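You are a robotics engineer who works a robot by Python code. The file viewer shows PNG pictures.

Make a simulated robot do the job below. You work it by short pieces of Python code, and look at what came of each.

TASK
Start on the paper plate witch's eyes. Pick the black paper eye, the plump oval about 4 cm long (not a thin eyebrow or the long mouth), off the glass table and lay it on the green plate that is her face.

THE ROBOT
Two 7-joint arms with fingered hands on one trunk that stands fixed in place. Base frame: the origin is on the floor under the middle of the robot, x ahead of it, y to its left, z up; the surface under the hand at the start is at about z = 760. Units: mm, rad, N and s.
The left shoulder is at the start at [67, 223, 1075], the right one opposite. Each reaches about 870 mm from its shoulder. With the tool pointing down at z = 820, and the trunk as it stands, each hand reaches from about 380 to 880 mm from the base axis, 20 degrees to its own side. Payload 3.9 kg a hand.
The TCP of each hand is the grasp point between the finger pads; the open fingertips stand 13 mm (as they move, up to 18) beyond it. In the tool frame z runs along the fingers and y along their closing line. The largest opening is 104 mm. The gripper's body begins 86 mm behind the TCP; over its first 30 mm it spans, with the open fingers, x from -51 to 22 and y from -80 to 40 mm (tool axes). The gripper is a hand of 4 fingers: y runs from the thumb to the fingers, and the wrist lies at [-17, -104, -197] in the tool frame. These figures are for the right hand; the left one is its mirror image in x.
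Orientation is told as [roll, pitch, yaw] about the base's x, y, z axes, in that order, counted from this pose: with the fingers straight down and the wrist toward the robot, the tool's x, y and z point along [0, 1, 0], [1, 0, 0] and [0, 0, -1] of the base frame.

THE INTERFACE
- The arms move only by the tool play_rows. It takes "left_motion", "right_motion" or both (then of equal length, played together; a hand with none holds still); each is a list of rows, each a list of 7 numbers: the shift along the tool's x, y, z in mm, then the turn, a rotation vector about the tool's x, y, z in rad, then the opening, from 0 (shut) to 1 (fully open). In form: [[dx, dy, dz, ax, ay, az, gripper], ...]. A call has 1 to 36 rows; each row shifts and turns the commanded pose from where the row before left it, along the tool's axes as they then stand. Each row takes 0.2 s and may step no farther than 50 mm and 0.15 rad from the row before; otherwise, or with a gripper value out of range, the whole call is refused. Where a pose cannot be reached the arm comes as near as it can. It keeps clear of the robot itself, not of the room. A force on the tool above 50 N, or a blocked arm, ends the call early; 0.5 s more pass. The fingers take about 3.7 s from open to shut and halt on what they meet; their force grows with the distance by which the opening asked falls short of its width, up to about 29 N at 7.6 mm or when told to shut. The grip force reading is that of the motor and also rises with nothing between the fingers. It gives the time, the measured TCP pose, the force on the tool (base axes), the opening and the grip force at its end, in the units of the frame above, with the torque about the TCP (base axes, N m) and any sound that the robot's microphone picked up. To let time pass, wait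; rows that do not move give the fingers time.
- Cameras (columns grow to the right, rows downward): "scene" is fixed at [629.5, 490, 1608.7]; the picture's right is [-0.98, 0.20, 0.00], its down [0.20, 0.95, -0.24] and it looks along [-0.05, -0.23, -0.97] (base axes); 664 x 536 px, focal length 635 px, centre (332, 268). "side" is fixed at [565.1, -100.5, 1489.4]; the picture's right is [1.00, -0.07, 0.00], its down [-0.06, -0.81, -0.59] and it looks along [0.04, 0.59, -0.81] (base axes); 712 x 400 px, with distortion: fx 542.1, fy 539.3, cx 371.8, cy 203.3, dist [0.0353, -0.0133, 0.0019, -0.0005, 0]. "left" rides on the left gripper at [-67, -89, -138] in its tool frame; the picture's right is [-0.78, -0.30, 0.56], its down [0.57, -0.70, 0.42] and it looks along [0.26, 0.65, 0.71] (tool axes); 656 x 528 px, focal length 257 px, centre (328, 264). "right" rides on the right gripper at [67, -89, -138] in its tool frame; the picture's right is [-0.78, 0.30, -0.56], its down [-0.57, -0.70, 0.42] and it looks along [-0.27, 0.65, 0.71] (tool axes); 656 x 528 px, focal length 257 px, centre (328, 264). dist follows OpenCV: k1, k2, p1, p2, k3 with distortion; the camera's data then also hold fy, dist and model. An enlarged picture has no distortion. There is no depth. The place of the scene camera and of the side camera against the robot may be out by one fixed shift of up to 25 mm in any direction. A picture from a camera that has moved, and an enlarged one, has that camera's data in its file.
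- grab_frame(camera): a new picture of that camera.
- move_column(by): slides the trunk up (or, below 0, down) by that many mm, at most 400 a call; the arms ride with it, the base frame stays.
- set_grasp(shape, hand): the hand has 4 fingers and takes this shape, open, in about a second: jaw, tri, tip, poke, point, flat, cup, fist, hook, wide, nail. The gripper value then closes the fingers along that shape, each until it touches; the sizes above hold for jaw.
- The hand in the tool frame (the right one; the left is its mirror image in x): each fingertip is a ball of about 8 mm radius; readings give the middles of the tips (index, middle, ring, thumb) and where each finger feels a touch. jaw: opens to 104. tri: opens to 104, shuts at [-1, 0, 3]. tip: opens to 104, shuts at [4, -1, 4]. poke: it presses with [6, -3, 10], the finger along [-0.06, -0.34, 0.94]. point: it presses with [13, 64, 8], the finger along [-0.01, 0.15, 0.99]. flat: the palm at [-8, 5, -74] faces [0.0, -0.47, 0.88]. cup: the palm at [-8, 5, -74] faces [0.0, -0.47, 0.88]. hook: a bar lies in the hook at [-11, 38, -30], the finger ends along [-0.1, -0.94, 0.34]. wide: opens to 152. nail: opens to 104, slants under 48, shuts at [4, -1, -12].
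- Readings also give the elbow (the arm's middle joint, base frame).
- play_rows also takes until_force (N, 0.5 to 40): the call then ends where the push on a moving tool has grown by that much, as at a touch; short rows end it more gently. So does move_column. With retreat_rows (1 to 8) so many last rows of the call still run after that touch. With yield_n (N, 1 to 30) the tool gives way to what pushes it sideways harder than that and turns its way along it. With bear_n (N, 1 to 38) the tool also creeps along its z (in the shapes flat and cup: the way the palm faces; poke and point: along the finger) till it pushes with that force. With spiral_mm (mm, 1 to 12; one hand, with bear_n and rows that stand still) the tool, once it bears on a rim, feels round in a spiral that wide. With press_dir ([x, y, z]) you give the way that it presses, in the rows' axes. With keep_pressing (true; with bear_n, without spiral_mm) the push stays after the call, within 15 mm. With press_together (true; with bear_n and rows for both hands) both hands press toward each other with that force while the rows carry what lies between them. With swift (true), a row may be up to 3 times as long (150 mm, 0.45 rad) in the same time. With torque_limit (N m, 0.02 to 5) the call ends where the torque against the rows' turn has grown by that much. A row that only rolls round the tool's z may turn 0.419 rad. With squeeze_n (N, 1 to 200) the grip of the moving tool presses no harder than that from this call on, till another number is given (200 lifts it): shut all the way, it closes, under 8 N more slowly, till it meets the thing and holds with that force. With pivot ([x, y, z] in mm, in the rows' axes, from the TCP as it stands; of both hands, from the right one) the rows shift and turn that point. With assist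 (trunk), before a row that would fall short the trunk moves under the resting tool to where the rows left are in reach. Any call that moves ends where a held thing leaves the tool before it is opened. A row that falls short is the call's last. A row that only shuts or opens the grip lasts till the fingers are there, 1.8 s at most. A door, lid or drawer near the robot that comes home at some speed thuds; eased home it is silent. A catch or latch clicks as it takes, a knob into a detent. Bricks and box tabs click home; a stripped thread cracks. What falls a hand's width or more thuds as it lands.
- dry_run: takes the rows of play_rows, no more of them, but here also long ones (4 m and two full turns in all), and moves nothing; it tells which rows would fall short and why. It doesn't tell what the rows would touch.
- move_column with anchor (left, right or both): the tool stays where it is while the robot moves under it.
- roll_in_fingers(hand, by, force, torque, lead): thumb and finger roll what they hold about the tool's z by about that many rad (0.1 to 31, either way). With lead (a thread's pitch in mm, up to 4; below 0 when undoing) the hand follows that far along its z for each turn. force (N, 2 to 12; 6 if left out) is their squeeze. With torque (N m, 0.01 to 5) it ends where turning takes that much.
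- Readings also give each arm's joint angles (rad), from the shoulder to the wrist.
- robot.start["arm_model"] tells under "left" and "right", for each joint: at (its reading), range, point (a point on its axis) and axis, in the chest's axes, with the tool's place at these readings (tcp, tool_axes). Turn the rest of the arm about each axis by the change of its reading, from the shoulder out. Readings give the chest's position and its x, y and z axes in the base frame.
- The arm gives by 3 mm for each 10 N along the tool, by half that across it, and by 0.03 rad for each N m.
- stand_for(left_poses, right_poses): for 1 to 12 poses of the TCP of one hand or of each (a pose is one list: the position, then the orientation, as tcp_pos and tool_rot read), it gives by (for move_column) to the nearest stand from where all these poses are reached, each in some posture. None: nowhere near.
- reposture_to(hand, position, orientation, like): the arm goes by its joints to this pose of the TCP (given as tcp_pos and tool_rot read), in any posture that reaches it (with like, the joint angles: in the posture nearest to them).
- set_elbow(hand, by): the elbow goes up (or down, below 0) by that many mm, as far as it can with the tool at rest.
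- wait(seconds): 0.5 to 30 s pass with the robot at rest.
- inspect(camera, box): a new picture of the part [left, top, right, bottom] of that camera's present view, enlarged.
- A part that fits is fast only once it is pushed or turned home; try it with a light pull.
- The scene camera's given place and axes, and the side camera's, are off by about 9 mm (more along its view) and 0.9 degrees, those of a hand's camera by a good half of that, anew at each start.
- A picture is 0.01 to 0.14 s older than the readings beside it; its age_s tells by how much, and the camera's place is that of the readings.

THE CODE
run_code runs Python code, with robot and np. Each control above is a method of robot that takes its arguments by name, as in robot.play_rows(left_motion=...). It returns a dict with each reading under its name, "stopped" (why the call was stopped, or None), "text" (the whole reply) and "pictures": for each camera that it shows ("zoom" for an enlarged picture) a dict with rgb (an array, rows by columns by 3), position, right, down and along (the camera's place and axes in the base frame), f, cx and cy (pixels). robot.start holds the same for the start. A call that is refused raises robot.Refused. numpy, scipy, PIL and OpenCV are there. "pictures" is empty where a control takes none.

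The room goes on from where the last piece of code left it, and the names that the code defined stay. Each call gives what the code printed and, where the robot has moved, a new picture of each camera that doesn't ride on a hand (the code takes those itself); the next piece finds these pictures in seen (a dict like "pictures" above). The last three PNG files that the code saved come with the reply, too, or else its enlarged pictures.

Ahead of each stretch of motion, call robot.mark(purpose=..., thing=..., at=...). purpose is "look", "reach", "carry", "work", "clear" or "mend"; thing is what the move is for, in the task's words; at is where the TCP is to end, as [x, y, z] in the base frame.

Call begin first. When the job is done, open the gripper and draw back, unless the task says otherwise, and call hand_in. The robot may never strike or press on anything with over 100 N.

Request:
begin()

```text
The code runs in /workdir/runs/start0.
time: 0.0
left_tcp_pos: [419.6, 440.9, 984.3]
left_tool_rot: [-0.002, 0.002, 0.0]
left_ft_force: [0.1, 0.2, 1.0]
left_torque: [0.01, -0.02, -0.01]
left_gripper_width: 103.6
left_finger_force: 0.1
left_shape: jaw
left_fingertips: [[-12.3, 58.9, 3.3], [10.7, 59.5, 4.3], [36.4, 60.0, 0.0], [-0.1, -59.9, 0.3]]
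left_joint angles: [-0.126, 1.004, 0.707, 2.33, 1.208, -1.735, 0.314]
left_elbow: [62.7, 478.5, 933.4]
right_tcp_pos: [500.1, 89.2, 956.6]
right_tool_rot: [0.0, 0.001, 0.0]
right_ft_force: [-0.4, 0.1, -0.4]
right_torque: [0.01, 0.02, 0.03]
right_gripper_width: 103.7
right_finger_force: 0.0
right_shape: jaw
right_fingertips: [[12.5, 59.6, 2.8], [-11.1, 60.4, 3.5], [-35.1, 59.2, -0.4], [-0.3, -60.1, 2.1]]
right_joint angles: [1.566, 0.588, -1.08, 1.714, -2.105, 1.649, -1.775]
right_elbow: [374.8, -267.9, 1123.9]
trunk travel left (down, up): [-528.0, 412.0]
chest position: [1.2, -0.5, 1073.9]
chest axes: [[1.0, -0.0004, -0.0001], [0.0004, 1.0, -0.0002], [0.0001, 0.0002, 1.0]]
at 0 s; pictures: scene, side
```

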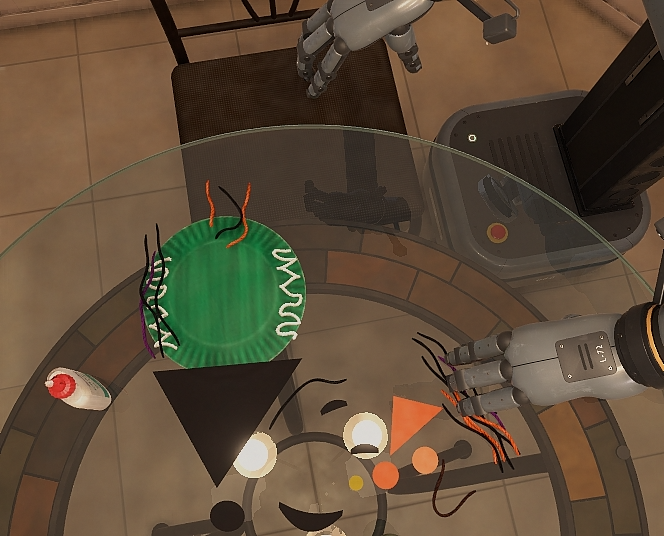

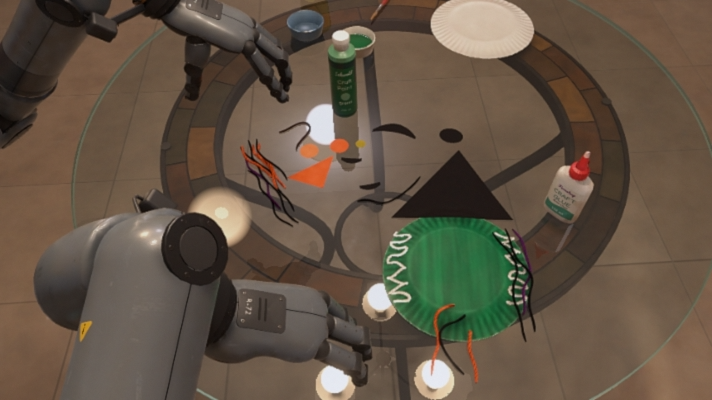

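```python
from PIL import Image
import json
print(robot.start.keys())
for k,v in robot.start['pictures'].items():
    print(k,{a:b for a,b in v.items() if a!='rgb'})
print(robot.start['arm_model'])
z1=robot.inspect(camera='scene',box=[180,456,290,536])['pictures']['zoom']
z2=robot.inspect(camera='side',box=[400,100,520,180])['pictures']['zoom']
z3=robot.inspect(camera='side',box=[230,0,630,400])['pictures']['zoom']
for z in (z1,z2,z3): print({a:b for a,b in z.items() if a!='rgb'}, z['rgb'].shape)
```

```text
dict_keys(['stopped', 'text', 'time', 'left_tcp_pos', 'left_tool_rot', 'left_ft_force', 'left_torque', 'left_gripper_width', 'left_finger_force', 'left_shape', 'left_fingertips', 'left_joint angles', 'left_elbow', 'right_tcp_pos', 'right_tool_rot', 'right_ft_force', 'right_torque', 'right_gripper_width', 'right_finger_force', 'right_shape', 'right_fingertips', 'right_joint angles', 'right_elbow', 'trunk travel left (down, up)', 'chest position', 'chest axes', 'pictures', 'arm_model'])
scene {'position': array([ 629.5,  490. , 1608.7]), 'right': array([-0.979,  0.204,  0.   ]), 'down': array([ 0.1981,  0.9505, -0.2392]), 'along': array([-0.0488, -0.2342, -0.971 ]), 'f': 635.3, 'cx': 332.0, 'cy': 268.0, 'age_s': 0.106}
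right {'position': array([ 410.9,  157.2, 1094.5]), 'right': array([ 0.2969, -0.7763,  0.5561]), 'down': array([-0.7022, -0.5722, -0.4237]), 'along': array([ 0.6471, -0.2648, -0.7149]), 'f': 256.6, 'cx': 328.0, 'cy': 264.0, 'age_s': 0.093}
left {'position': array([ 332.2,  373. , 1122.2]), 'right': array([-0.2968, -0.7755, -0.5573]), 'down': array([-0.7013,  0.5731, -0.424 ]), 'along': array([ 0.6482,  0.265 , -0.7139]), 'f': 256.6, 'cx': 328.0, 'cy': 264.0, 'age_s': 0.098}
side {'position': array([ 565.1, -100.5, 1489.4]), 'right': array([ 0.9974, -0.0714,  0.    ]), 'down': array([-0.0577, -0.8066, -0.5883]), 'along': array([ 0.042 ,  0.5868, -0.8086]), 'f': 542.1, 'cx': 371.8, 'cy': 203.3, 'fy': 539.3, 'dist': array([ 0.0353, -0.0133,  0.0019, -0.0005,  0.    ]), 'model': 'radial', 'age_s': 0.09}
{'left': {'at': [-0.12549, 1.00409, 0.70616, 2.33019, 1.20707, -1.73433, 0.31486], 'range': [[-1.15192, 2.96706], [-0.40143, 2.56563], [-2.56563, 2.56563], [0.03491, 2.51327], [-2.86234, 2.86234], [-2.00713, 2.00713], [-3.00197, 3.00197]], 'point': [[69.8, 153.4, 0.1], [67.3, 222.8, 0.3], [59.0, 295.9, -45.8], [63.8, 477.5, -139.8], [149.3, 470.1, -66.2], [315.4, 457.7, 106.3], [348.5, 457.7, 62.3]], 'axis': [[0.0, -0.9553, -0.2957], [0.9922, 0.037, -0.1194], [0.0953, -0.842, 0.5311], [0.5824, -0.3855, -0.7157], [-0.6511, 0.3059, -0.6946], [-0.2477, -0.9507, -0.1866], [-0.6019, 0.0001, 0.7986]], 'slides': [False, False, False, False, False, False, False], 'tcp': [419.9, 440.9, -90.3], 'tool_axes': [[0.0004, 1.0, 0.0002], [1.0, -0.0004, 0.0001], [0.0001, 0.0002, -1.0]]}, 'right': {'at': [1.56486, 0.58853, -1.08071, 1.71374, -2.10557, 1.64969, -1.77517], 'range': [[-1.15192, 2.96706], [-0.40143, 2.56563], [-2.56563, 2.56563], [0.03491, 2.51327], [-2.86234, 2.86234], [-2.00713,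 2.00713], [-3.00197, 3.00197]], 'point': [[69.8, -153.7, 0.1], [90.4, -217.2, 19.6], [173.5, -240.9, 26.4], [375.1, -268.1, 48.2], [417.0, -165.7, 71.6], [395.4, 73.1, 78.3], [428.5, 73.1, 34.3]], 'axis': [[0.0, -0.9554, 0.2954], [-0.0058, -0.2954, -0.9554], [0.9586, -0.2735, 0.0788], [-0.1289, -0.1702, 0.9769], [0.1146, 0.976, 0.1852], [-0.7818, 0.2036, -0.5893], [0.602, 0.0001, -0.7985]], 'slides': [False, False, False, False, False, False, False], 'tcp': [499.9, 89.9, -118.3], 'tool_axes': [[0.0004, 1.0, 0.0005], [1.0, -0.0004, 0.0002], [0.0002, 0.0005, -1.0]]}}
{'position': array([ 629.5,  490. , 1608.7]), 'right': array([-0.979,  0.204,  0.   ]), 'down': array([ 0.1981,  0.9505, -0.2392]), 'along': array([-0.0488, -0.2342, -0.971 ]), 'f': 3834.9, 'cx': 917.5, 'cy': -1081.7, 'age_s': 0.106} (536, 664, 3)
{'position': array([ 565.1, -100.5, 1489.4]), 'right': array([ 0.9974, -0.0714,  0.    ]), 'down': array([-0.0577, -0.8066, -0.5883]), 'along': array([ 0.042 ,  0.5868, -0.8086]), 'f': 2680.6, 'cx': -79.6, 'cy': 513.4, 'age_s': 0.09} (398, 712, 3)
{'position': array([ 565.1, -100.5, 1489.4]), 'right': array([ 0.9974, -0.0714,  0.    ]), 'down': array([-0.0577, -0.8066, -0.5883]), 'along': array([ 0.042 ,  0.5868, -0.8086]), 'f': 538.7, 'cx': 346.8, 'cy': 202.4, 'age_s': 0.09} (398, 712, 3)
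at 0 s; pictures: 002_zoom.png, 003_zoom.png, 004_zoom.png
```

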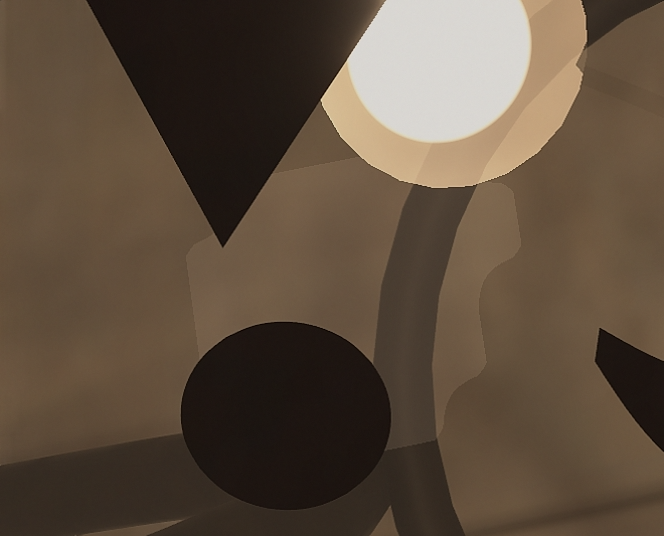

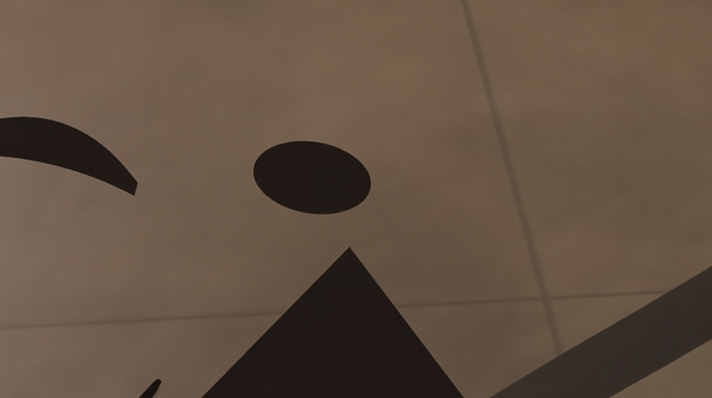

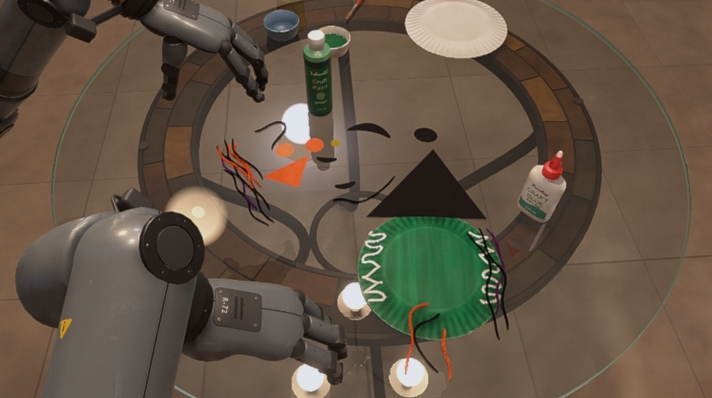

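```python
import cv2
def ray(p,u,v):
    if 'dist' in p:
        K=np.array([[p['f'],0,p['cx']],[0,p['fy'],p['cy']],[0,0,1]])
        x,y=cv2.undistortPoints(np.array([[[u,v]]],float),K,np.array(p['dist']))[0,0]
    else:
        x,y=(u-p['cx'])/p['f'],(v-p['cy'])/p['f']
    d=np.array(p['along'])+x*np.array(p['right'])+y*np.array(p['down'])
    return np.array(p['position']),d/np.linalg.norm(d)
def onz(p,u,v,z=760):
    o,d=ray(p,u,v); return o+d*(z-o[2])/d[2]
def tri(*rs):
    A=np.zeros((3,3));b=np.zeros(3)
    for o,d in rs:
        M=np.eye(3)-np.outer(d,d);A+=M;b+=M@o
    x=np.linalg.solve(A,b)
    return x,[np.linalg.norm(np.cross(x-o,d)) for o,d in rs]
def proj(p,X):
    d=np.array(X)-p['position']; z=d@p['along']
    return np.array([p['cx']+p['f']*(d@p['right'])/z,p['cy']+p.get('fy',p['f'])*(d@p['down'])/z])
np.set_printoptions(precision=3,suppress=True)
print('eye',tri(ray(z1,286,415),ray(z2,312,177.5)),onz(z1,286,415),onz(z2,312,177.5))
print('hat tip',tri(ray(z1,223,247),ray(z2,349.5,247)),onz(z1,223,247),onz(z2,349.5,247))
for u,v in [(181,415),(391,415),(286,321),(286,510)]: print(onz(z1,u,v))
S=robot.start['pictures']
print('hat c1',tri(ray(S['scene'],153,371),ray(S['side'],513,220)))
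print('hat c2',tri(ray(S['scene'],302,358),ray(S['side'],391,217)))
print('plate',onz(S['scene'],226,293),onz(S['side'],456,275))
for k in ('left','right'):
    Image.fromarray(robot.grab_frame(camera=k)['pictures'][k]['rgb']).resize((1312,1056),Image.LANCZOS).save(k+'.png')
z4=robot.inspect(camera='scene',box=[110,170,370,390])['pictures']['zoom']
Image.fromarray(z4['rgb']).save('plate.png')
```

```text
eye (array([769.978, 573.313, 759.028]), [np.float64(10.870050993170373), np.float64(10.870050993170041)]) [780.787 572.268 760.   ] [758.583 571.89  760.   ]
hat tip (array([777.721, 537.906, 759.439]), [np.float64(10.51692770264008), np.float64(10.516927702640258)]) [788.254 536.854 760.   ] [766.762 536.912 760.   ]
[802.161 567.814 760.   ]
[759.413 576.721 760.   ]
[777.731 554.043 760.   ]
[783.841 590.484 760.   ]
hat c1 (array([837.063, 376.43 , 764.47 ]), [np.float64(8.894135981623588), np.float64(8.894135981623668)])
hat c2 (array([641.694, 398.564, 759.576]), [np.float64(9.378534419793283), np.float64(9.37853441979315)])
plate [735.406 290.177 760.   ] [720.591 285.123 760.   ]
at 0 s; pictures: left.png, right.png, plate.png
```

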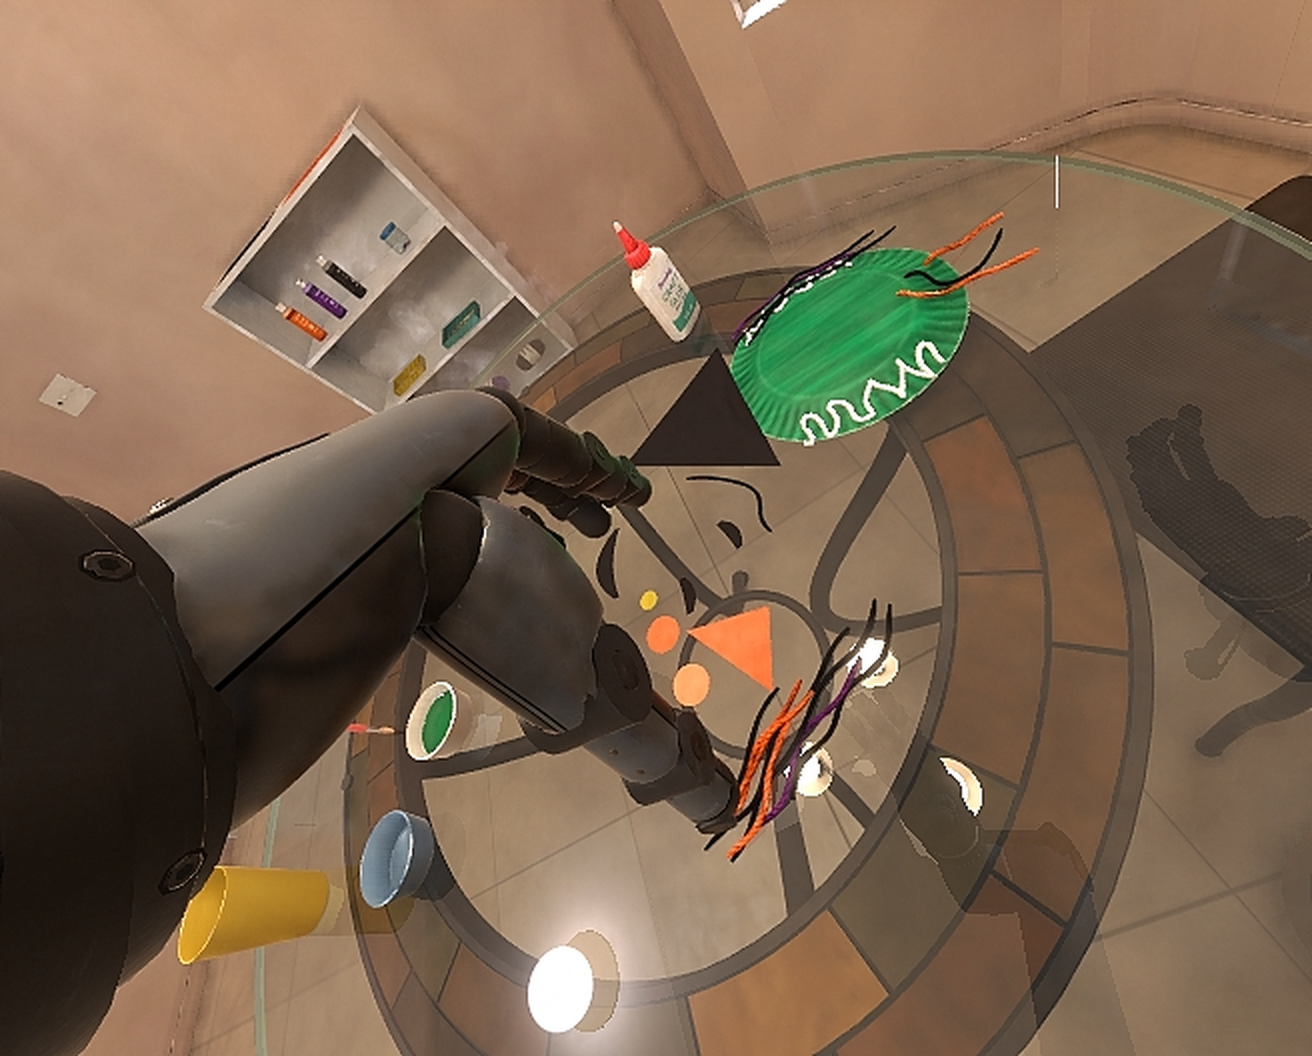

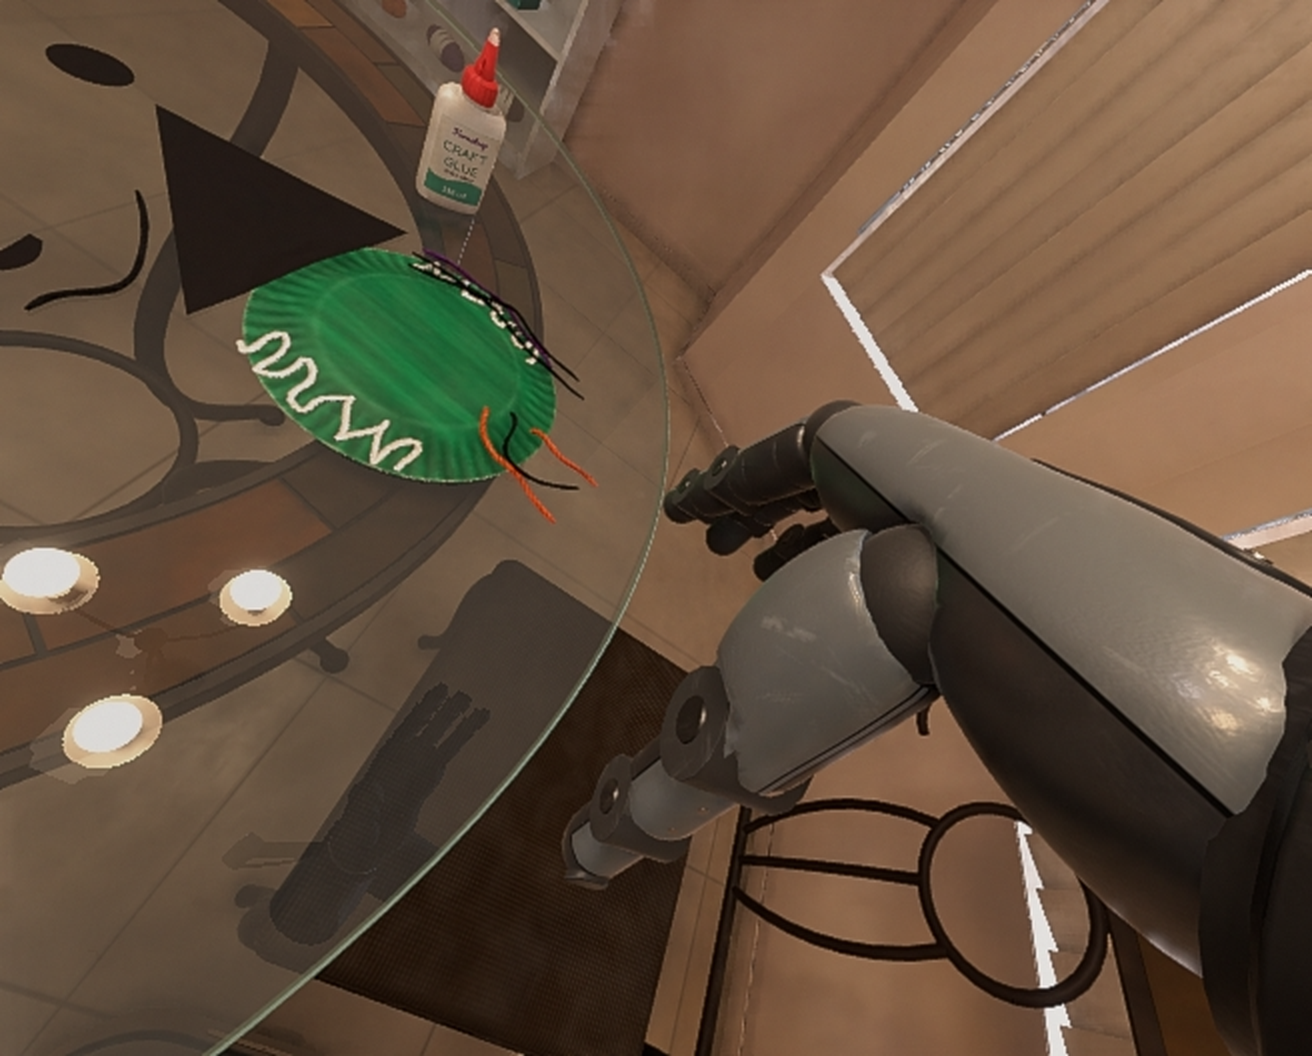

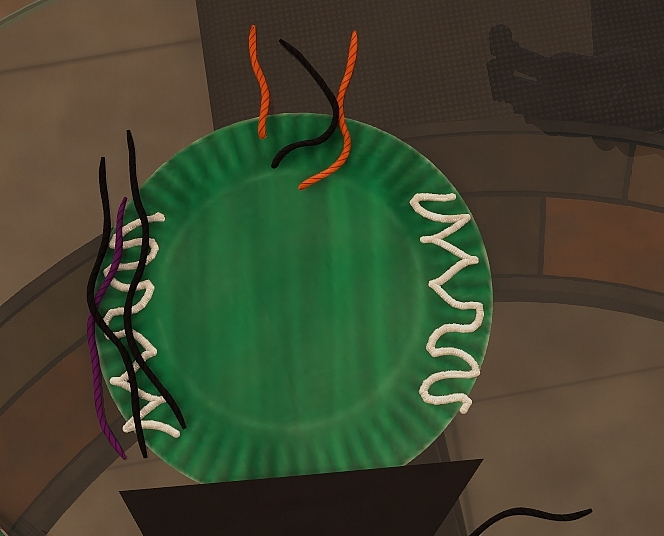

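```python
R0=S['right'];L0=S['left']
print('right cam eye',onz(R0,45,32.3),'hat tip',onz(R0,78.3,52.3),'c1',onz(R0,203,116),'c2',onz(R0,94,157))
print('left cam c1',onz(L0,358.5,174),'c2',onz(L0,390.5,232.5))
for yaw in (0,0.3,0.5,0.8):
    for roll,pitch in ((0,0),(0,-0.15),(0,-0.3),(0.3,0),(-0.3,0),(0.5,0),(-0.5,0)):
        r=robot.stand_for(left_poses=[[770,573,772,roll,pitch,yaw]])
        print(yaw,roll,pitch,r.get('by'),r['text'][:150].replace('\n',' | '))
```

```text
right cam eye [748.26  549.151 760.   ] hat tip [756.849 512.444 760.   ] c1 [820.319 357.243 760.   ] c2 [625.025 375.347 760.   ]
left cam c1 [824.88  356.831 760.   ] c2 [632.825 375.615 760.   ]
0 0 0 None by: None
0 0 -0.15 None by: None
0 0 -0.3 None by: None
0 0.3 0 None by: None
0 -0.3 0 None by: None
0 0.5 0 None by: None
0 -0.5 0 None by: None
0.3 0 0 None by: None
0.3 0 -0.15 None by: None
0.3 0 -0.3 None by: None
0.3 0.3 0 None by: None
0.3 -0.3 0 None by: None
0.3 0.5 0 None by: None
0.3 -0.5 0 None by: None
0.5 0 0 None by: None
0.5 0 -0.15 None by: None
0.5 0 -0.3 None by: None
0.5 0.3 0 None by: None
0.5 -0.3 0 None by: None
0.5 0.5 0 None by: None
0.5 -0.5 0 None by: None
0.8 0 0 None by: None
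0.8 0 -0.15 None by: None
0.8 0 -0.3 None by: None
0.8 0.3 0 None by: None
0.8 -0.3 0 None by: None
0.8 0.5 0 None by: None
0.8 -0.5 0 None by: None
at 0 s; pictures: scene, side
```

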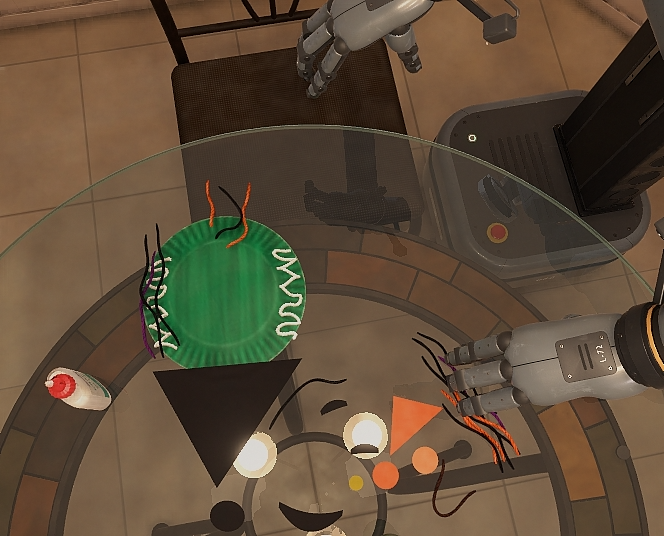

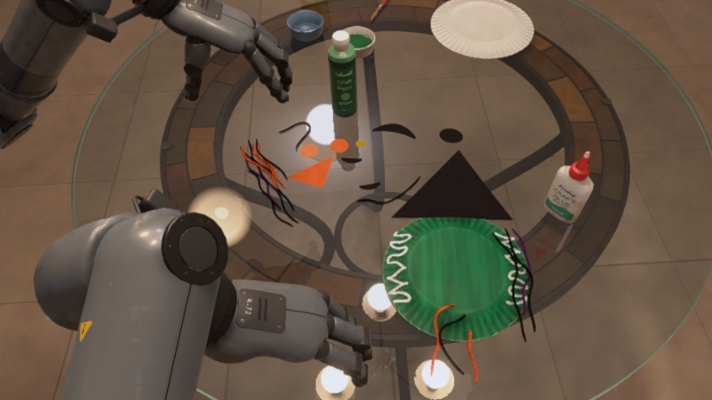

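```python
def zoom(cam,u,v,w=55):
    H,W=S[cam]['rgb'].shape[:2]; h=w*H/W
    u=min(max(u,w),W-w); v=min(max(v,h),H-h)
    return robot.inspect(camera=cam,box=[int(u-w),int(v-h),int(u+w),int(v+h)])['pictures']['zoom']
za=zoom('side',240,60,80); zb=zoom('scene',480,380,70); zc=zoom('scene',360,55,75); zd=zoom('side',340,350,60)
from scipy.spatial.transform import Rotation as Rot
T0=np.array([[0,1,0],[1,0,0],[0,0,-1.]]).T
def Rm(rpy): return Rot.from_euler('xyz',rpy).as_matrix()@T0
def tips(r,h): return np.array(r[h+'_tcp_pos'])+np.array(r[h+'_fingertips'])@Rm(r[h+'_tool_rot']).T
def draw(p,pts,rad=8):
    im=p['rgb'].copy()
    for X in pts:
        uv=proj(p,X); rr=p['f']*rad/((X-p['position'])@p['along'])
        cv2.circle(im,(int(round(uv[0])),int(round(uv[1]))),max(1,int(rr)),(0,255,255),1)
    return im
P=np.vstack([tips(robot.start,'left'),tips(robot.start,'right')])
Image.fromarray(np.vstack([draw(za,P),draw(zd,P)])).save('a.png')
Image.fromarray(np.hstack([draw(zb,P),draw(zc,P)])).save('b.png')
for yaw in (0,0.45,0.9,1.3):
    for roll,pitch in ((0,0),(0,-0.15),(0,-0.3),(0,-0.45),(0,-0.6),(0.3,0),(-0.3,0),(0.6,0),(-0.6,0)):
        r=robot.stand_for(left_poses=[[752,551,772,roll,pitch,yaw]])
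        print(yaw,roll,pitch,r.get('by'))
```

```text
0 0 0 None
0 0 -0.15 None
0 0 -0.3 None
0 0 -0.45 None
0 0 -0.6 -200.0
0 0.3 0 None
0 -0.3 0 None
0 0.6 0 None
0 -0.6 0 None
0.45 0 0 None
0.45 0 -0.15 None
0.45 0 -0.3 -100.0
0.45 0 -0.45 -100.0
0.45 0 -0.6 -200.0
0.45 0.3 0 None
0.45 -0.3 0 None
0.45 0.6 0 None
0.45 -0.6 0 None
0.9 0 0 None
0.9 0 -0.15 None
0.9 0 -0.3 None
0.9 0 -0.45 -100.0
0.9 0 -0.6 -200.0
0.9 0.3 0 None
0.9 -0.3 0 None
0.9 0.6 0 None
0.9 -0.6 0 None
1.3 0 0 None
1.3 0 -0.15 None
1.3 0 -0.3 None
1.3 0 -0.45 None
1.3 0 -0.6 None
1.3 0.3 0 None
1.3 -0.3 0 None
1.3 0.6 0 None
1.3 -0.6 0 -100.0
at 0 s; pictures: scene, side, a.png, b.png
```

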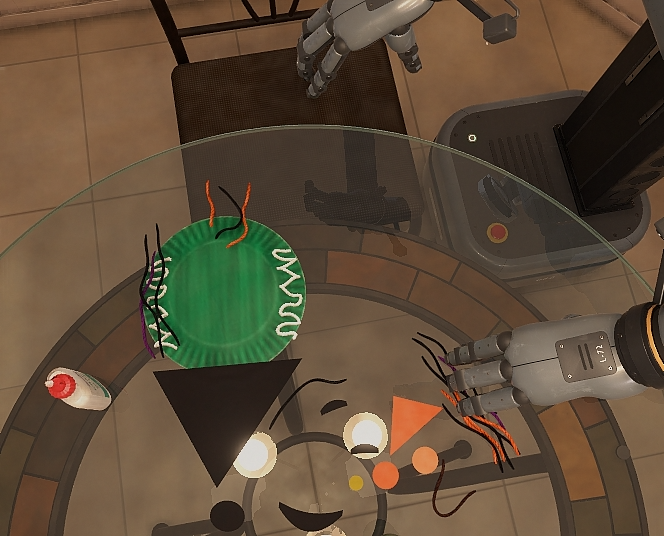

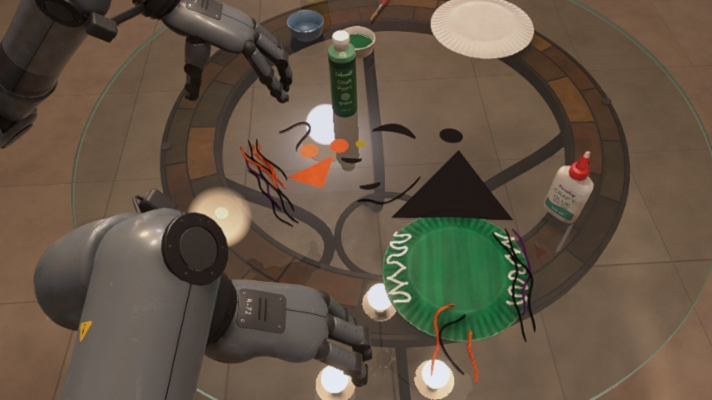

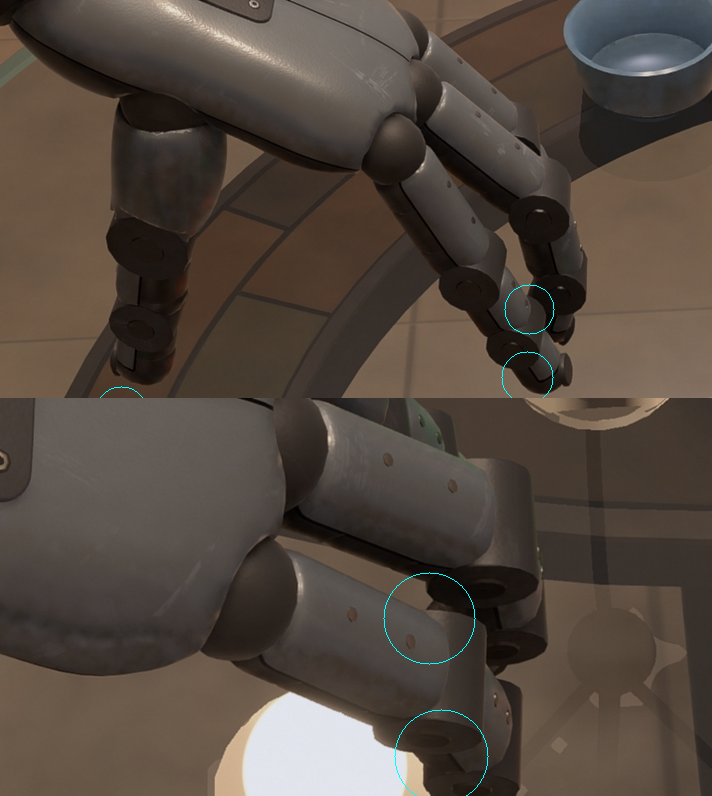

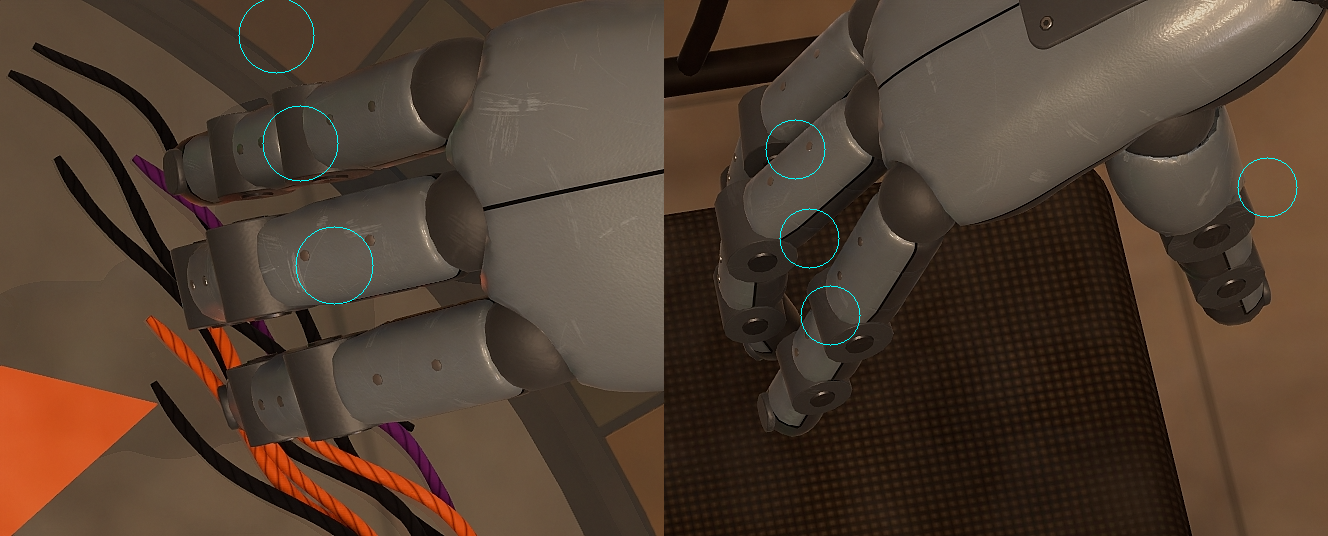

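```python
ze=zoom('left',320,330,130); zf=zoom('right',330,340,140)
Image.fromarray(np.hstack([draw(ze,tips(robot.start,'left')),draw(zf,tips(robot.start,'right'))])).save('a.png')
zg=zoom('left',365,205,55); zh=zoom('left',355,320,55); zi=zoom('right',55,44,55); zj=zoom('right',150,135,70)
Image.fromarray(np.vstack([np.hstack([zg['rgb'],zh['rgb']]),np.hstack([zi['rgb'],zj['rgb']])])).save('b.png')
zk=zoom('scene',228,365,90); zl=zoom('scene',395,440,70); zm=zoom('side',452,205,75); zn=zoom('side',330,160,60)
pad=lambda im:np.pad(im,((0,536-im.shape[0]),(0,712-im.shape[1]),(0,0)))
Image.fromarray(np.vstack([np.hstack([pad(zk['rgb']),pad(zl['rgb'])]),np.hstack([zm['rgb'],zn['rgb']])])).save('c.png')
```

```text
at 0 s; pictures: a.png, b.png, c.png
```

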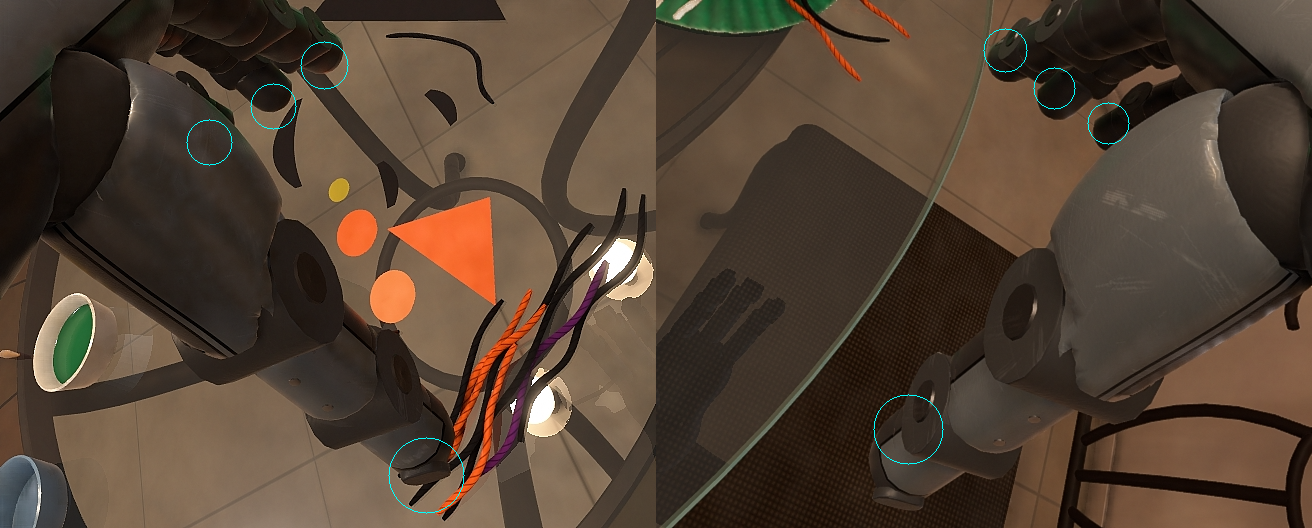

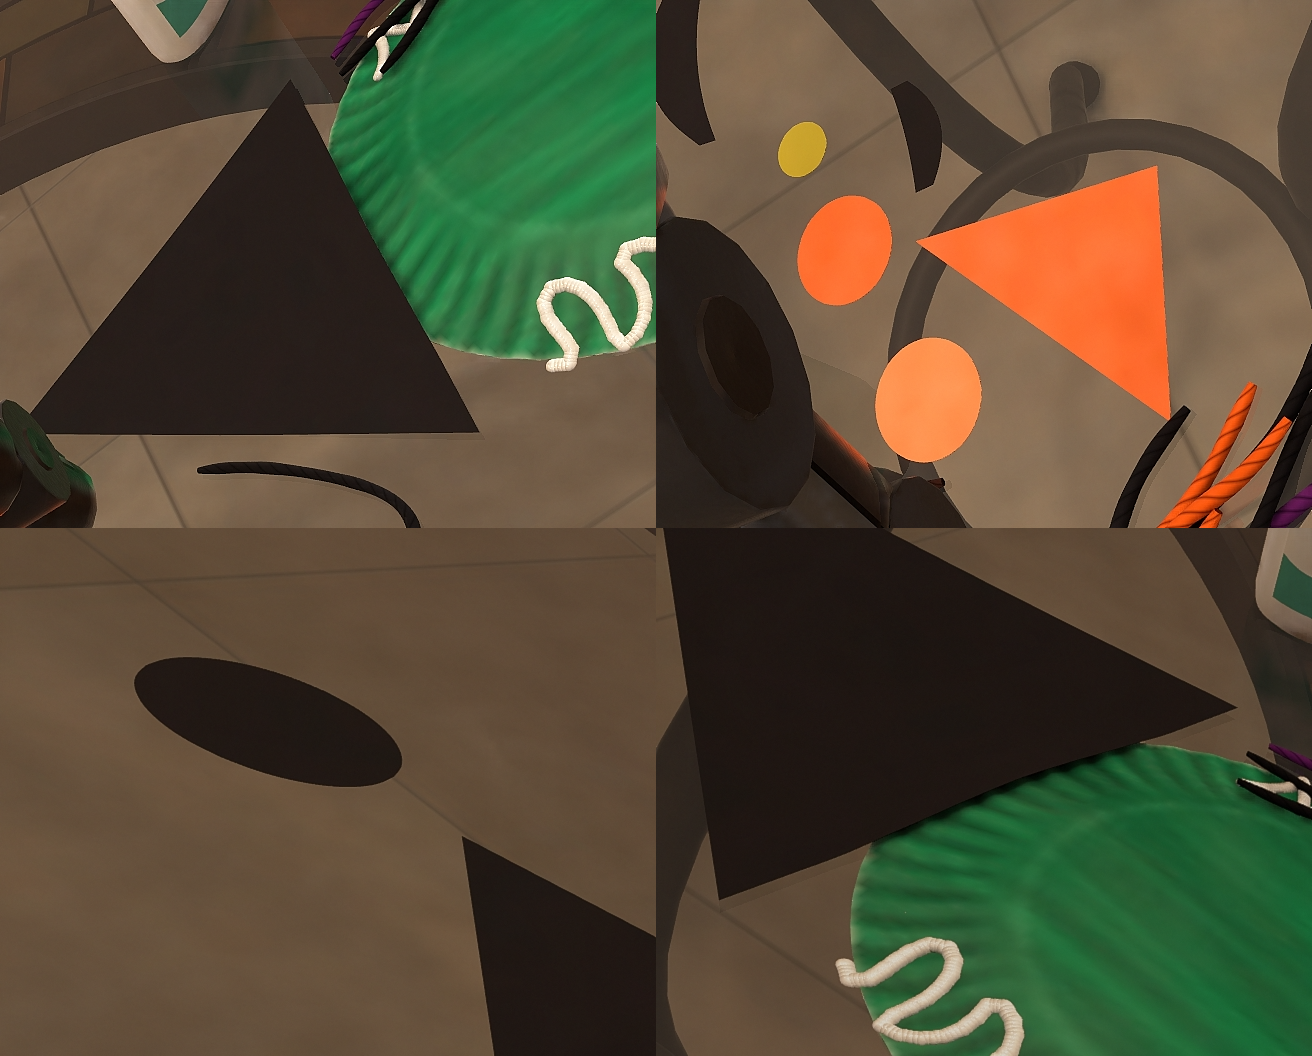

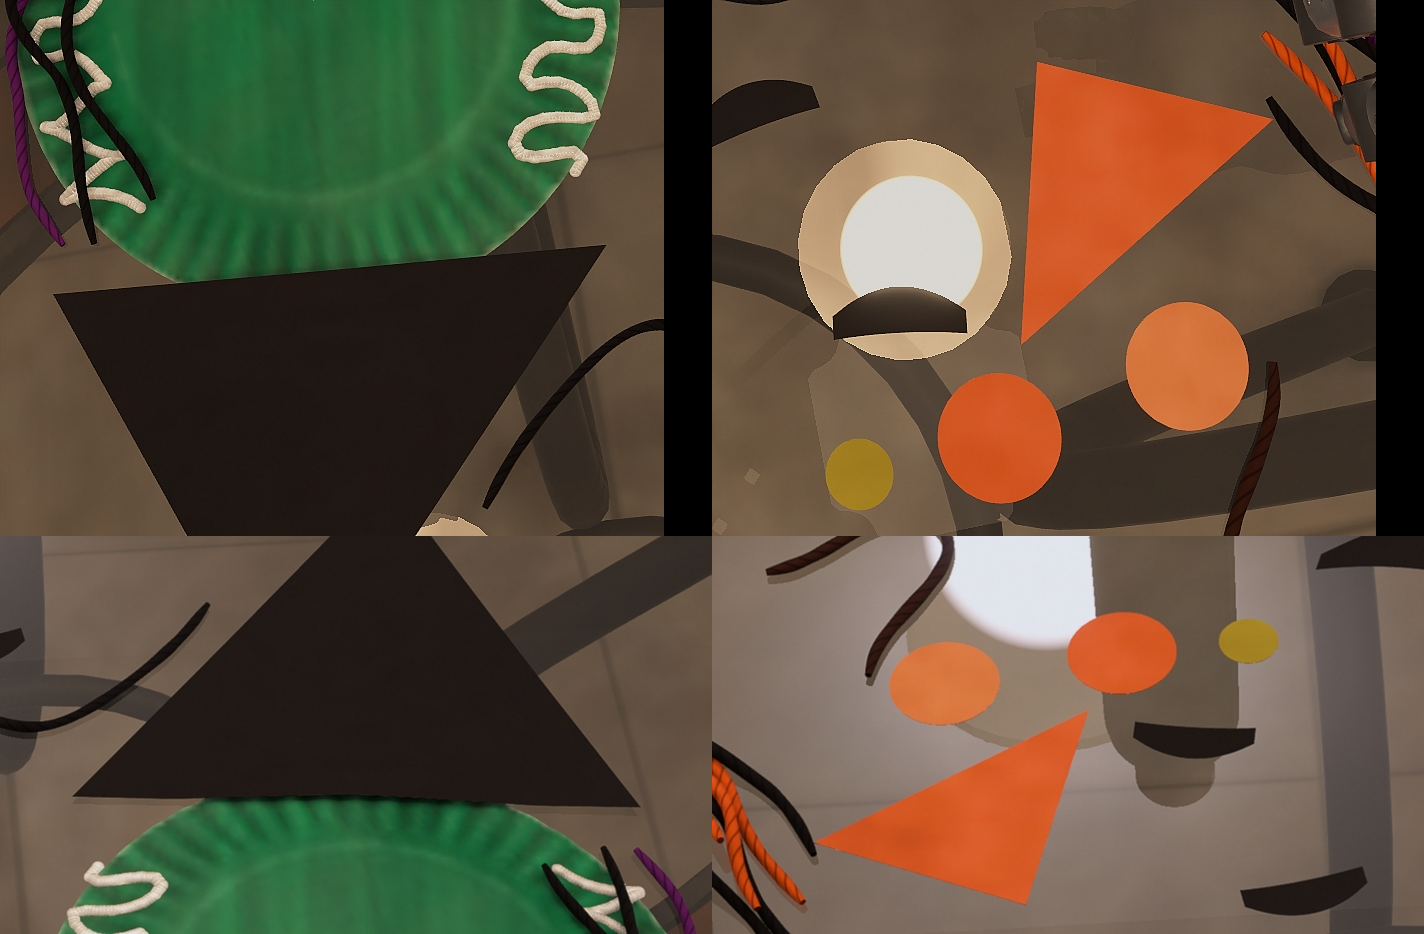

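```python
from scipy.optimize import least_squares
obs=[] # cam, pic, name, u, v, sigma_mm
def add(cam,p,d,s=0.4):
    for n,(u,v) in d.items(): obs.append((cam,p,n,u,v,s))
add('scene',z1,{'eye':(286,415.5),'ht':(223,247)})
add('side',z2,{'eye':(312,177.5),'ht':(349.5,247)})
add('left',zg,{'c1':(291,80),'c2':(480,432)})
add('left',zh,{'yel':(802.5-656,149.5),'o1':(844.5-656,250),'o2':(928.5-656,400),'n1':(916-656,241),'n2':(1157-656,166),'n3':(1171-656,421)})
add('right',zi,{'eye':(268,722-528),'ht':(462,836-528)})
add('right',zj,{'c1':(1238-656,707-528),'c2':(719-656,900-528)})
add('scene',zk,{'c1':(53,294),'c2':(606,245)})
add('scene',zl,{'yel':(859.5-712,474),'o1':(999.5-712,438),'o2':(1187.5-712,366),'n1':(1021-712,345),'n2':(1037-712,62),'n3':(1273-712,119)})
add('side',zm,{'c1':(640,807-536),'c2':(72,796-536)})
add('side',zn,{'yel':(1249-712,641-536),'o1':(1122-712,652.5-536),'o2':(944.5-712,683.5-536),'n1':(1088-712,711-536),'n2':(1026-712,905-536),'n3':(815-712,843-536)})
known={}
tl=tips(robot.start,'left');tr=tips(robot.start,'right')
for i,n in enumerate('imrt'): known['L0'+n]=tl[i]; known['R0'+n]=tr[i]
add('side',za,{'L0t':(143,358),'L0i':(541,366)},2)
add('scene',zb,{'L0i':(208,162)},2)
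add('scene',zc,{'R0i':(126,408),'R0t':(573,295)},2)
add('left',ze,{'L0i':(321,52),'L0m':(270,90),'L0t':(422,447)},1.5)
add('right',zf,{'R0i':(1006-656,61),'R0m':(1055-656,99),'R0t':(902-656,470)},1.5)
flat={'eye','yel','o1','o2','n1','n2','n3'}
cams=['scene','side','left','right']
def corr(p,c):
    B=np.array([p['right'],p['down'],p['along']]).T
    B2=B@Rot.from_rotvec(c[3:]).as_matrix()
    q=dict(p); q['position']=p['position']+B@c[:3]; q['right'],q['down'],q['along']=B2.T
    return q
def BA(zt=(760,5)):
    names=sorted({o[2] for o in obs if o[2] not in known})
    x0=np.concatenate([np.zeros(24),[760]]+[onz(*[ (o[1],o[3],o[4]) for o in obs if o[2]==n][0]) for n in names])
    def un(x): return {c:x[6*i:6*i+6] for i,c in enumerate(cams)},x[24],{**known,**{n:x[25+3*i:28+3*i] for i,n in enumerate(names)}}
    def f(x):
        C,z,X=un(x); r=[]
        for cam,p,n,u,v,s in obs:
            q=corr(p,C[cam]); dep=(X[n]-q['position'])@q['along']
            r+=list((proj(q,X[n])-[u,v])*dep/q['f']/s)
        for c in cams:
            r+=list(C[c][:3]/(18 if c in('scene','side') else 4))+list(C[c][3:]/(0.012 if c in('scene','side') else 0.007))
        r+=[(X[n][2]-z)/0.3 for n in names if n in flat]+[(z-zt[0])/zt[1]]
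        return np.array(r)
    s=least_squares(f,x0,x_scale='jac'); C,z,X=un(s.x)
    sd=np.sqrt(np.diag(np.linalg.inv(s.jac.T@s.jac)))
    print('cost',s.cost,'z',z,sd[24])
    for c in cams: print(c,C[c])
    for i,n in enumerate(names): print(n,X[n],sd[25+3*i:28+3*i])
    return C,z,X,s
C,ZT,X,s=BA()
print(s.fun.round(1))
```

```text
cost 16.027055284686398 z 758.7038376433912 2.23585596091737
scene [  7.656 -16.115   7.547   0.014   0.009  -0.019]
side [-3.029 19.329 -7.872  0.001  0.001  0.001]
left [ 0.646  4.508 -6.774  0.003  0.002 -0.01 ]
right [ 0.251 -4.336  5.513 -0.    -0.002  0.001]
c1 [824.058 355.051 761.557] [2.551 1.336 2.296]
c2 [628.029 374.378 761.217] [1.539 1.087 2.086]
eye [754.371 549.865 758.662] [2.393 1.853 2.265]
ht [762.626 514.439 758.868] [2.375 1.728 2.323]
n1 [539.58  517.355 758.713] [1.38  1.534 2.244]
n2 [519.404 445.02  758.686] [1.217 1.213 2.228]
n3 [458.795 472.192 758.711] [1.116 1.33  2.248]
o1 [550.356 539.757 758.728] [1.451 1.648 2.25 ]
o2 [496.495 531.231 758.674] [1.282 1.601 2.255]
yel [589.114 541.658 758.749] [1.596 1.671 2.248]
[ 0.2  0.3 -0.5 -0.3 -0.7 -0.4  0.   0.3 -0.1 -0.4 -0.2 -0.2 -0.1  0.2
 -0.2  0.1 -0.3 -0.1  0.3  0.5  0.3 -0.1  0.3  0.2  0.8 -0.2 -0.5 -0.1
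 -0.2 -0.  -0.3  0.4  0.5  0.4  0.1 -0.1 -0.4  0.1 -0.2  0.   0.2 -0.1
 -0.  -0.3  0.1  0.1  0.1 -0.1  0.3  0.4  0.3 -0.  -0.3  0.3 -0.1  0.3
  0.   0.1  0.5 -0.5  0.1 -0.3  0.3 -0.2 -1.  -0.4 -1.1  0.8  0.5  0.7
  0.1  0.  -0.6 -0.8  0.3  0.6  0.6  0.8 -1.  -1.1 -0.1  0.1  0.3  0.2
  0.5 -1.   0.4 -0.9  0.4  1.1  0.7 -1.6 -0.2  1.1 -0.4  0.1  0.1  0.1
  0.2  1.1 -1.7  0.4  0.3 -1.5  0.1 -1.1  1.4 -0.  -0.2  0.1 -0.1  0.
 -0.1  0.   0.1 -0.1  0.1 -0.3]
at 0 s; pictures: none, as the robot has not moved
```

```python
AM=robot.start['arm_model']['left']
pt=np.array(AM['point']);ax=np.array(AM['axis']);ax/=np.linalg.norm(ax,axis=1)[:,None];q0=np.array(AM['at']);rng=np.array(AM['range'])
def fk(q,chest=np.array([1.2,-0.5,1073.9])):
    R=np.eye(3);t=np.zeros(3);J=[]
    for i in range(7):
        J.append(R@pt[i]+t+chest)
        Ri=Rot.from_rotvec(ax[i]*(q[i]-q0[i])).as_matrix()
        t=t+R@(pt[i]-Ri@pt[i]);R=R@Ri
    return R@np.array(AM['tcp'])+t+chest,R@np.array(AM['tool_axes']).T,np.array(J)
def ik(p,R,dz,qi=None):
    ch=np.array([1.2,-0.5,1073.9+dz]); qi=q0 if qi is None else qi
    def f(q):
        a,b,_=fk(q,ch); return np.r_[a-p,1000*Rot.from_matrix(b@R.T).as_rotvec(),0.3*(q-qi)]
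    s=least_squares(f,np.clip(qi,rng[:,0]+.011,rng[:,1]-.011),bounds=(rng[:,0]+.01,rng[:,1]-.01)); return s.x,np.linalg.norm(s.fun[:6])
E=X['eye']
for dz in (0,-60,-100,-140):
    for pitch in (0,-0.1,-0.15,-0.2,-0.25,-0.3):
        q,e=ik(E+[0,0,12],Rm([0,pitch,0.62]),dz); print(dz,pitch,round(e,1),q)
# outline of eye
g=cv2.cvtColor(z1['rgb'],cv2.COLOR_RGB2GRAY)
m=(g<36).astype(np.uint8); n,lab=cv2.connectedComponents(m); m=(lab==lab[415,286]).astype(np.uint8)
cn=max(cv2.findContours(m,cv2.RETR_EXTERNAL,cv2.CHAIN_APPROX_NONE)[0],key=len)[:,0]
W=np.array([onz(corr(z1,C['scene']),u,v,ZT)[:2] for u,v in cn]); print(cv2.fitEllipse(W.astype(np.float32)))
sd_=corr(S['side'],C['side']); sc_=corr(S['scene'],C['scene'])
print('bottle base',onz(sd_,345,108,ZT),[onz(sd_,340,35,z) for z in (900,920,940)])
print('plate',tri(ray(corr(z4,C['scene']),292,302),ray(sd_,457,271)))
```

```text
0 0 4.0 [ 1.235  0.776 -1.586  0.365  1.563 -0.711  0.617]
0 -0.1 0.0 [ 0.935  0.677 -0.352  0.542  0.408 -0.842  0.605]
0 -0.15 0.0 [ 0.859  0.668 -0.276  0.643  0.301 -0.837  0.645]
0 -0.2 0.0 [ 0.801  0.657 -0.229  0.716  0.217 -0.819  0.685]
0 -0.25 0.0 [ 0.752  0.644 -0.194  0.77   0.137 -0.792  0.724]
0 -0.3 0.0 [ 0.71   0.628 -0.162  0.812  0.056 -0.76   0.764]
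-60 0 0.0 [ 1.14   0.747 -0.596  0.416  0.72  -0.966  0.509]
-60 -0.1 0.0 [ 0.933  0.726 -0.274  0.699  0.388 -1.003  0.577]
-60 -0.15 0.0 [ 0.869  0.721 -0.233  0.784  0.322 -0.988  0.613]
-60 -0.2 0.0 [ 0.815  0.713 -0.202  0.851  0.259 -0.965  0.647]
-60 -0.25 0.0 [ 0.768  0.703 -0.177  0.904  0.196 -0.937  0.68 ]
-60 -0.3 0.0 [ 0.725  0.69  -0.153  0.947  0.131 -0.905  0.713]
-100 0 0.0 [ 1.154  0.763 -0.467  0.479  0.618 -1.066  0.485]
-100 -0.1 0.0 [ 0.966  0.758 -0.263  0.748  0.405 -1.085  0.559]
-100 -0.15 0.0 [ 0.903  0.755 -0.227  0.832  0.347 -1.069  0.593]
-100 -0.2 0.0 [ 0.849  0.75  -0.2    0.9    0.292 -1.046  0.625]
-100 -0.25 0.0 [ 0.8    0.741 -0.176  0.956  0.236 -1.018  0.656]
-100 -0.3 0.0 [ 0.757  0.731 -0.155  1.003  0.178 -0.986  0.686]
-140 0 0.0 [ 1.211  0.787 -0.467  0.488  0.625 -1.131  0.467]
-140 -0.1 0.0 [ 1.019  0.788 -0.267  0.764  0.426 -1.152  0.539]
-140 -0.15 0.0 [ 0.955  0.787 -0.231  0.852  0.375 -1.138  0.572]
-140 -0.2 0.0 [ 0.898  0.784 -0.204  0.924  0.325 -1.116  0.603]
-140 -0.25 0.0 [ 0.848  0.778 -0.182  0.984  0.275 -1.089  0.632]
-140 -0.3 0.0 [ 0.803  0.77  -0.161  1.034  0.222 -1.059  0.661]
((754.5479736328125, 549.5614624023438), (36.10170364379883, 43.3082389831543), 70.41645812988281)
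bottle base [565.034 635.737 758.704] [array([563.535, 668.321, 900.   ]), array([563.436, 641.325, 920.   ]), array([563.336, 614.329, 940.   ])]
plate (array([717.85 , 269.021, 761.723]), [np.float64(0.439729766960723), np.float64(0.4397297669609298)])
at 0 s; pictures: none, as the robot has not moved
```

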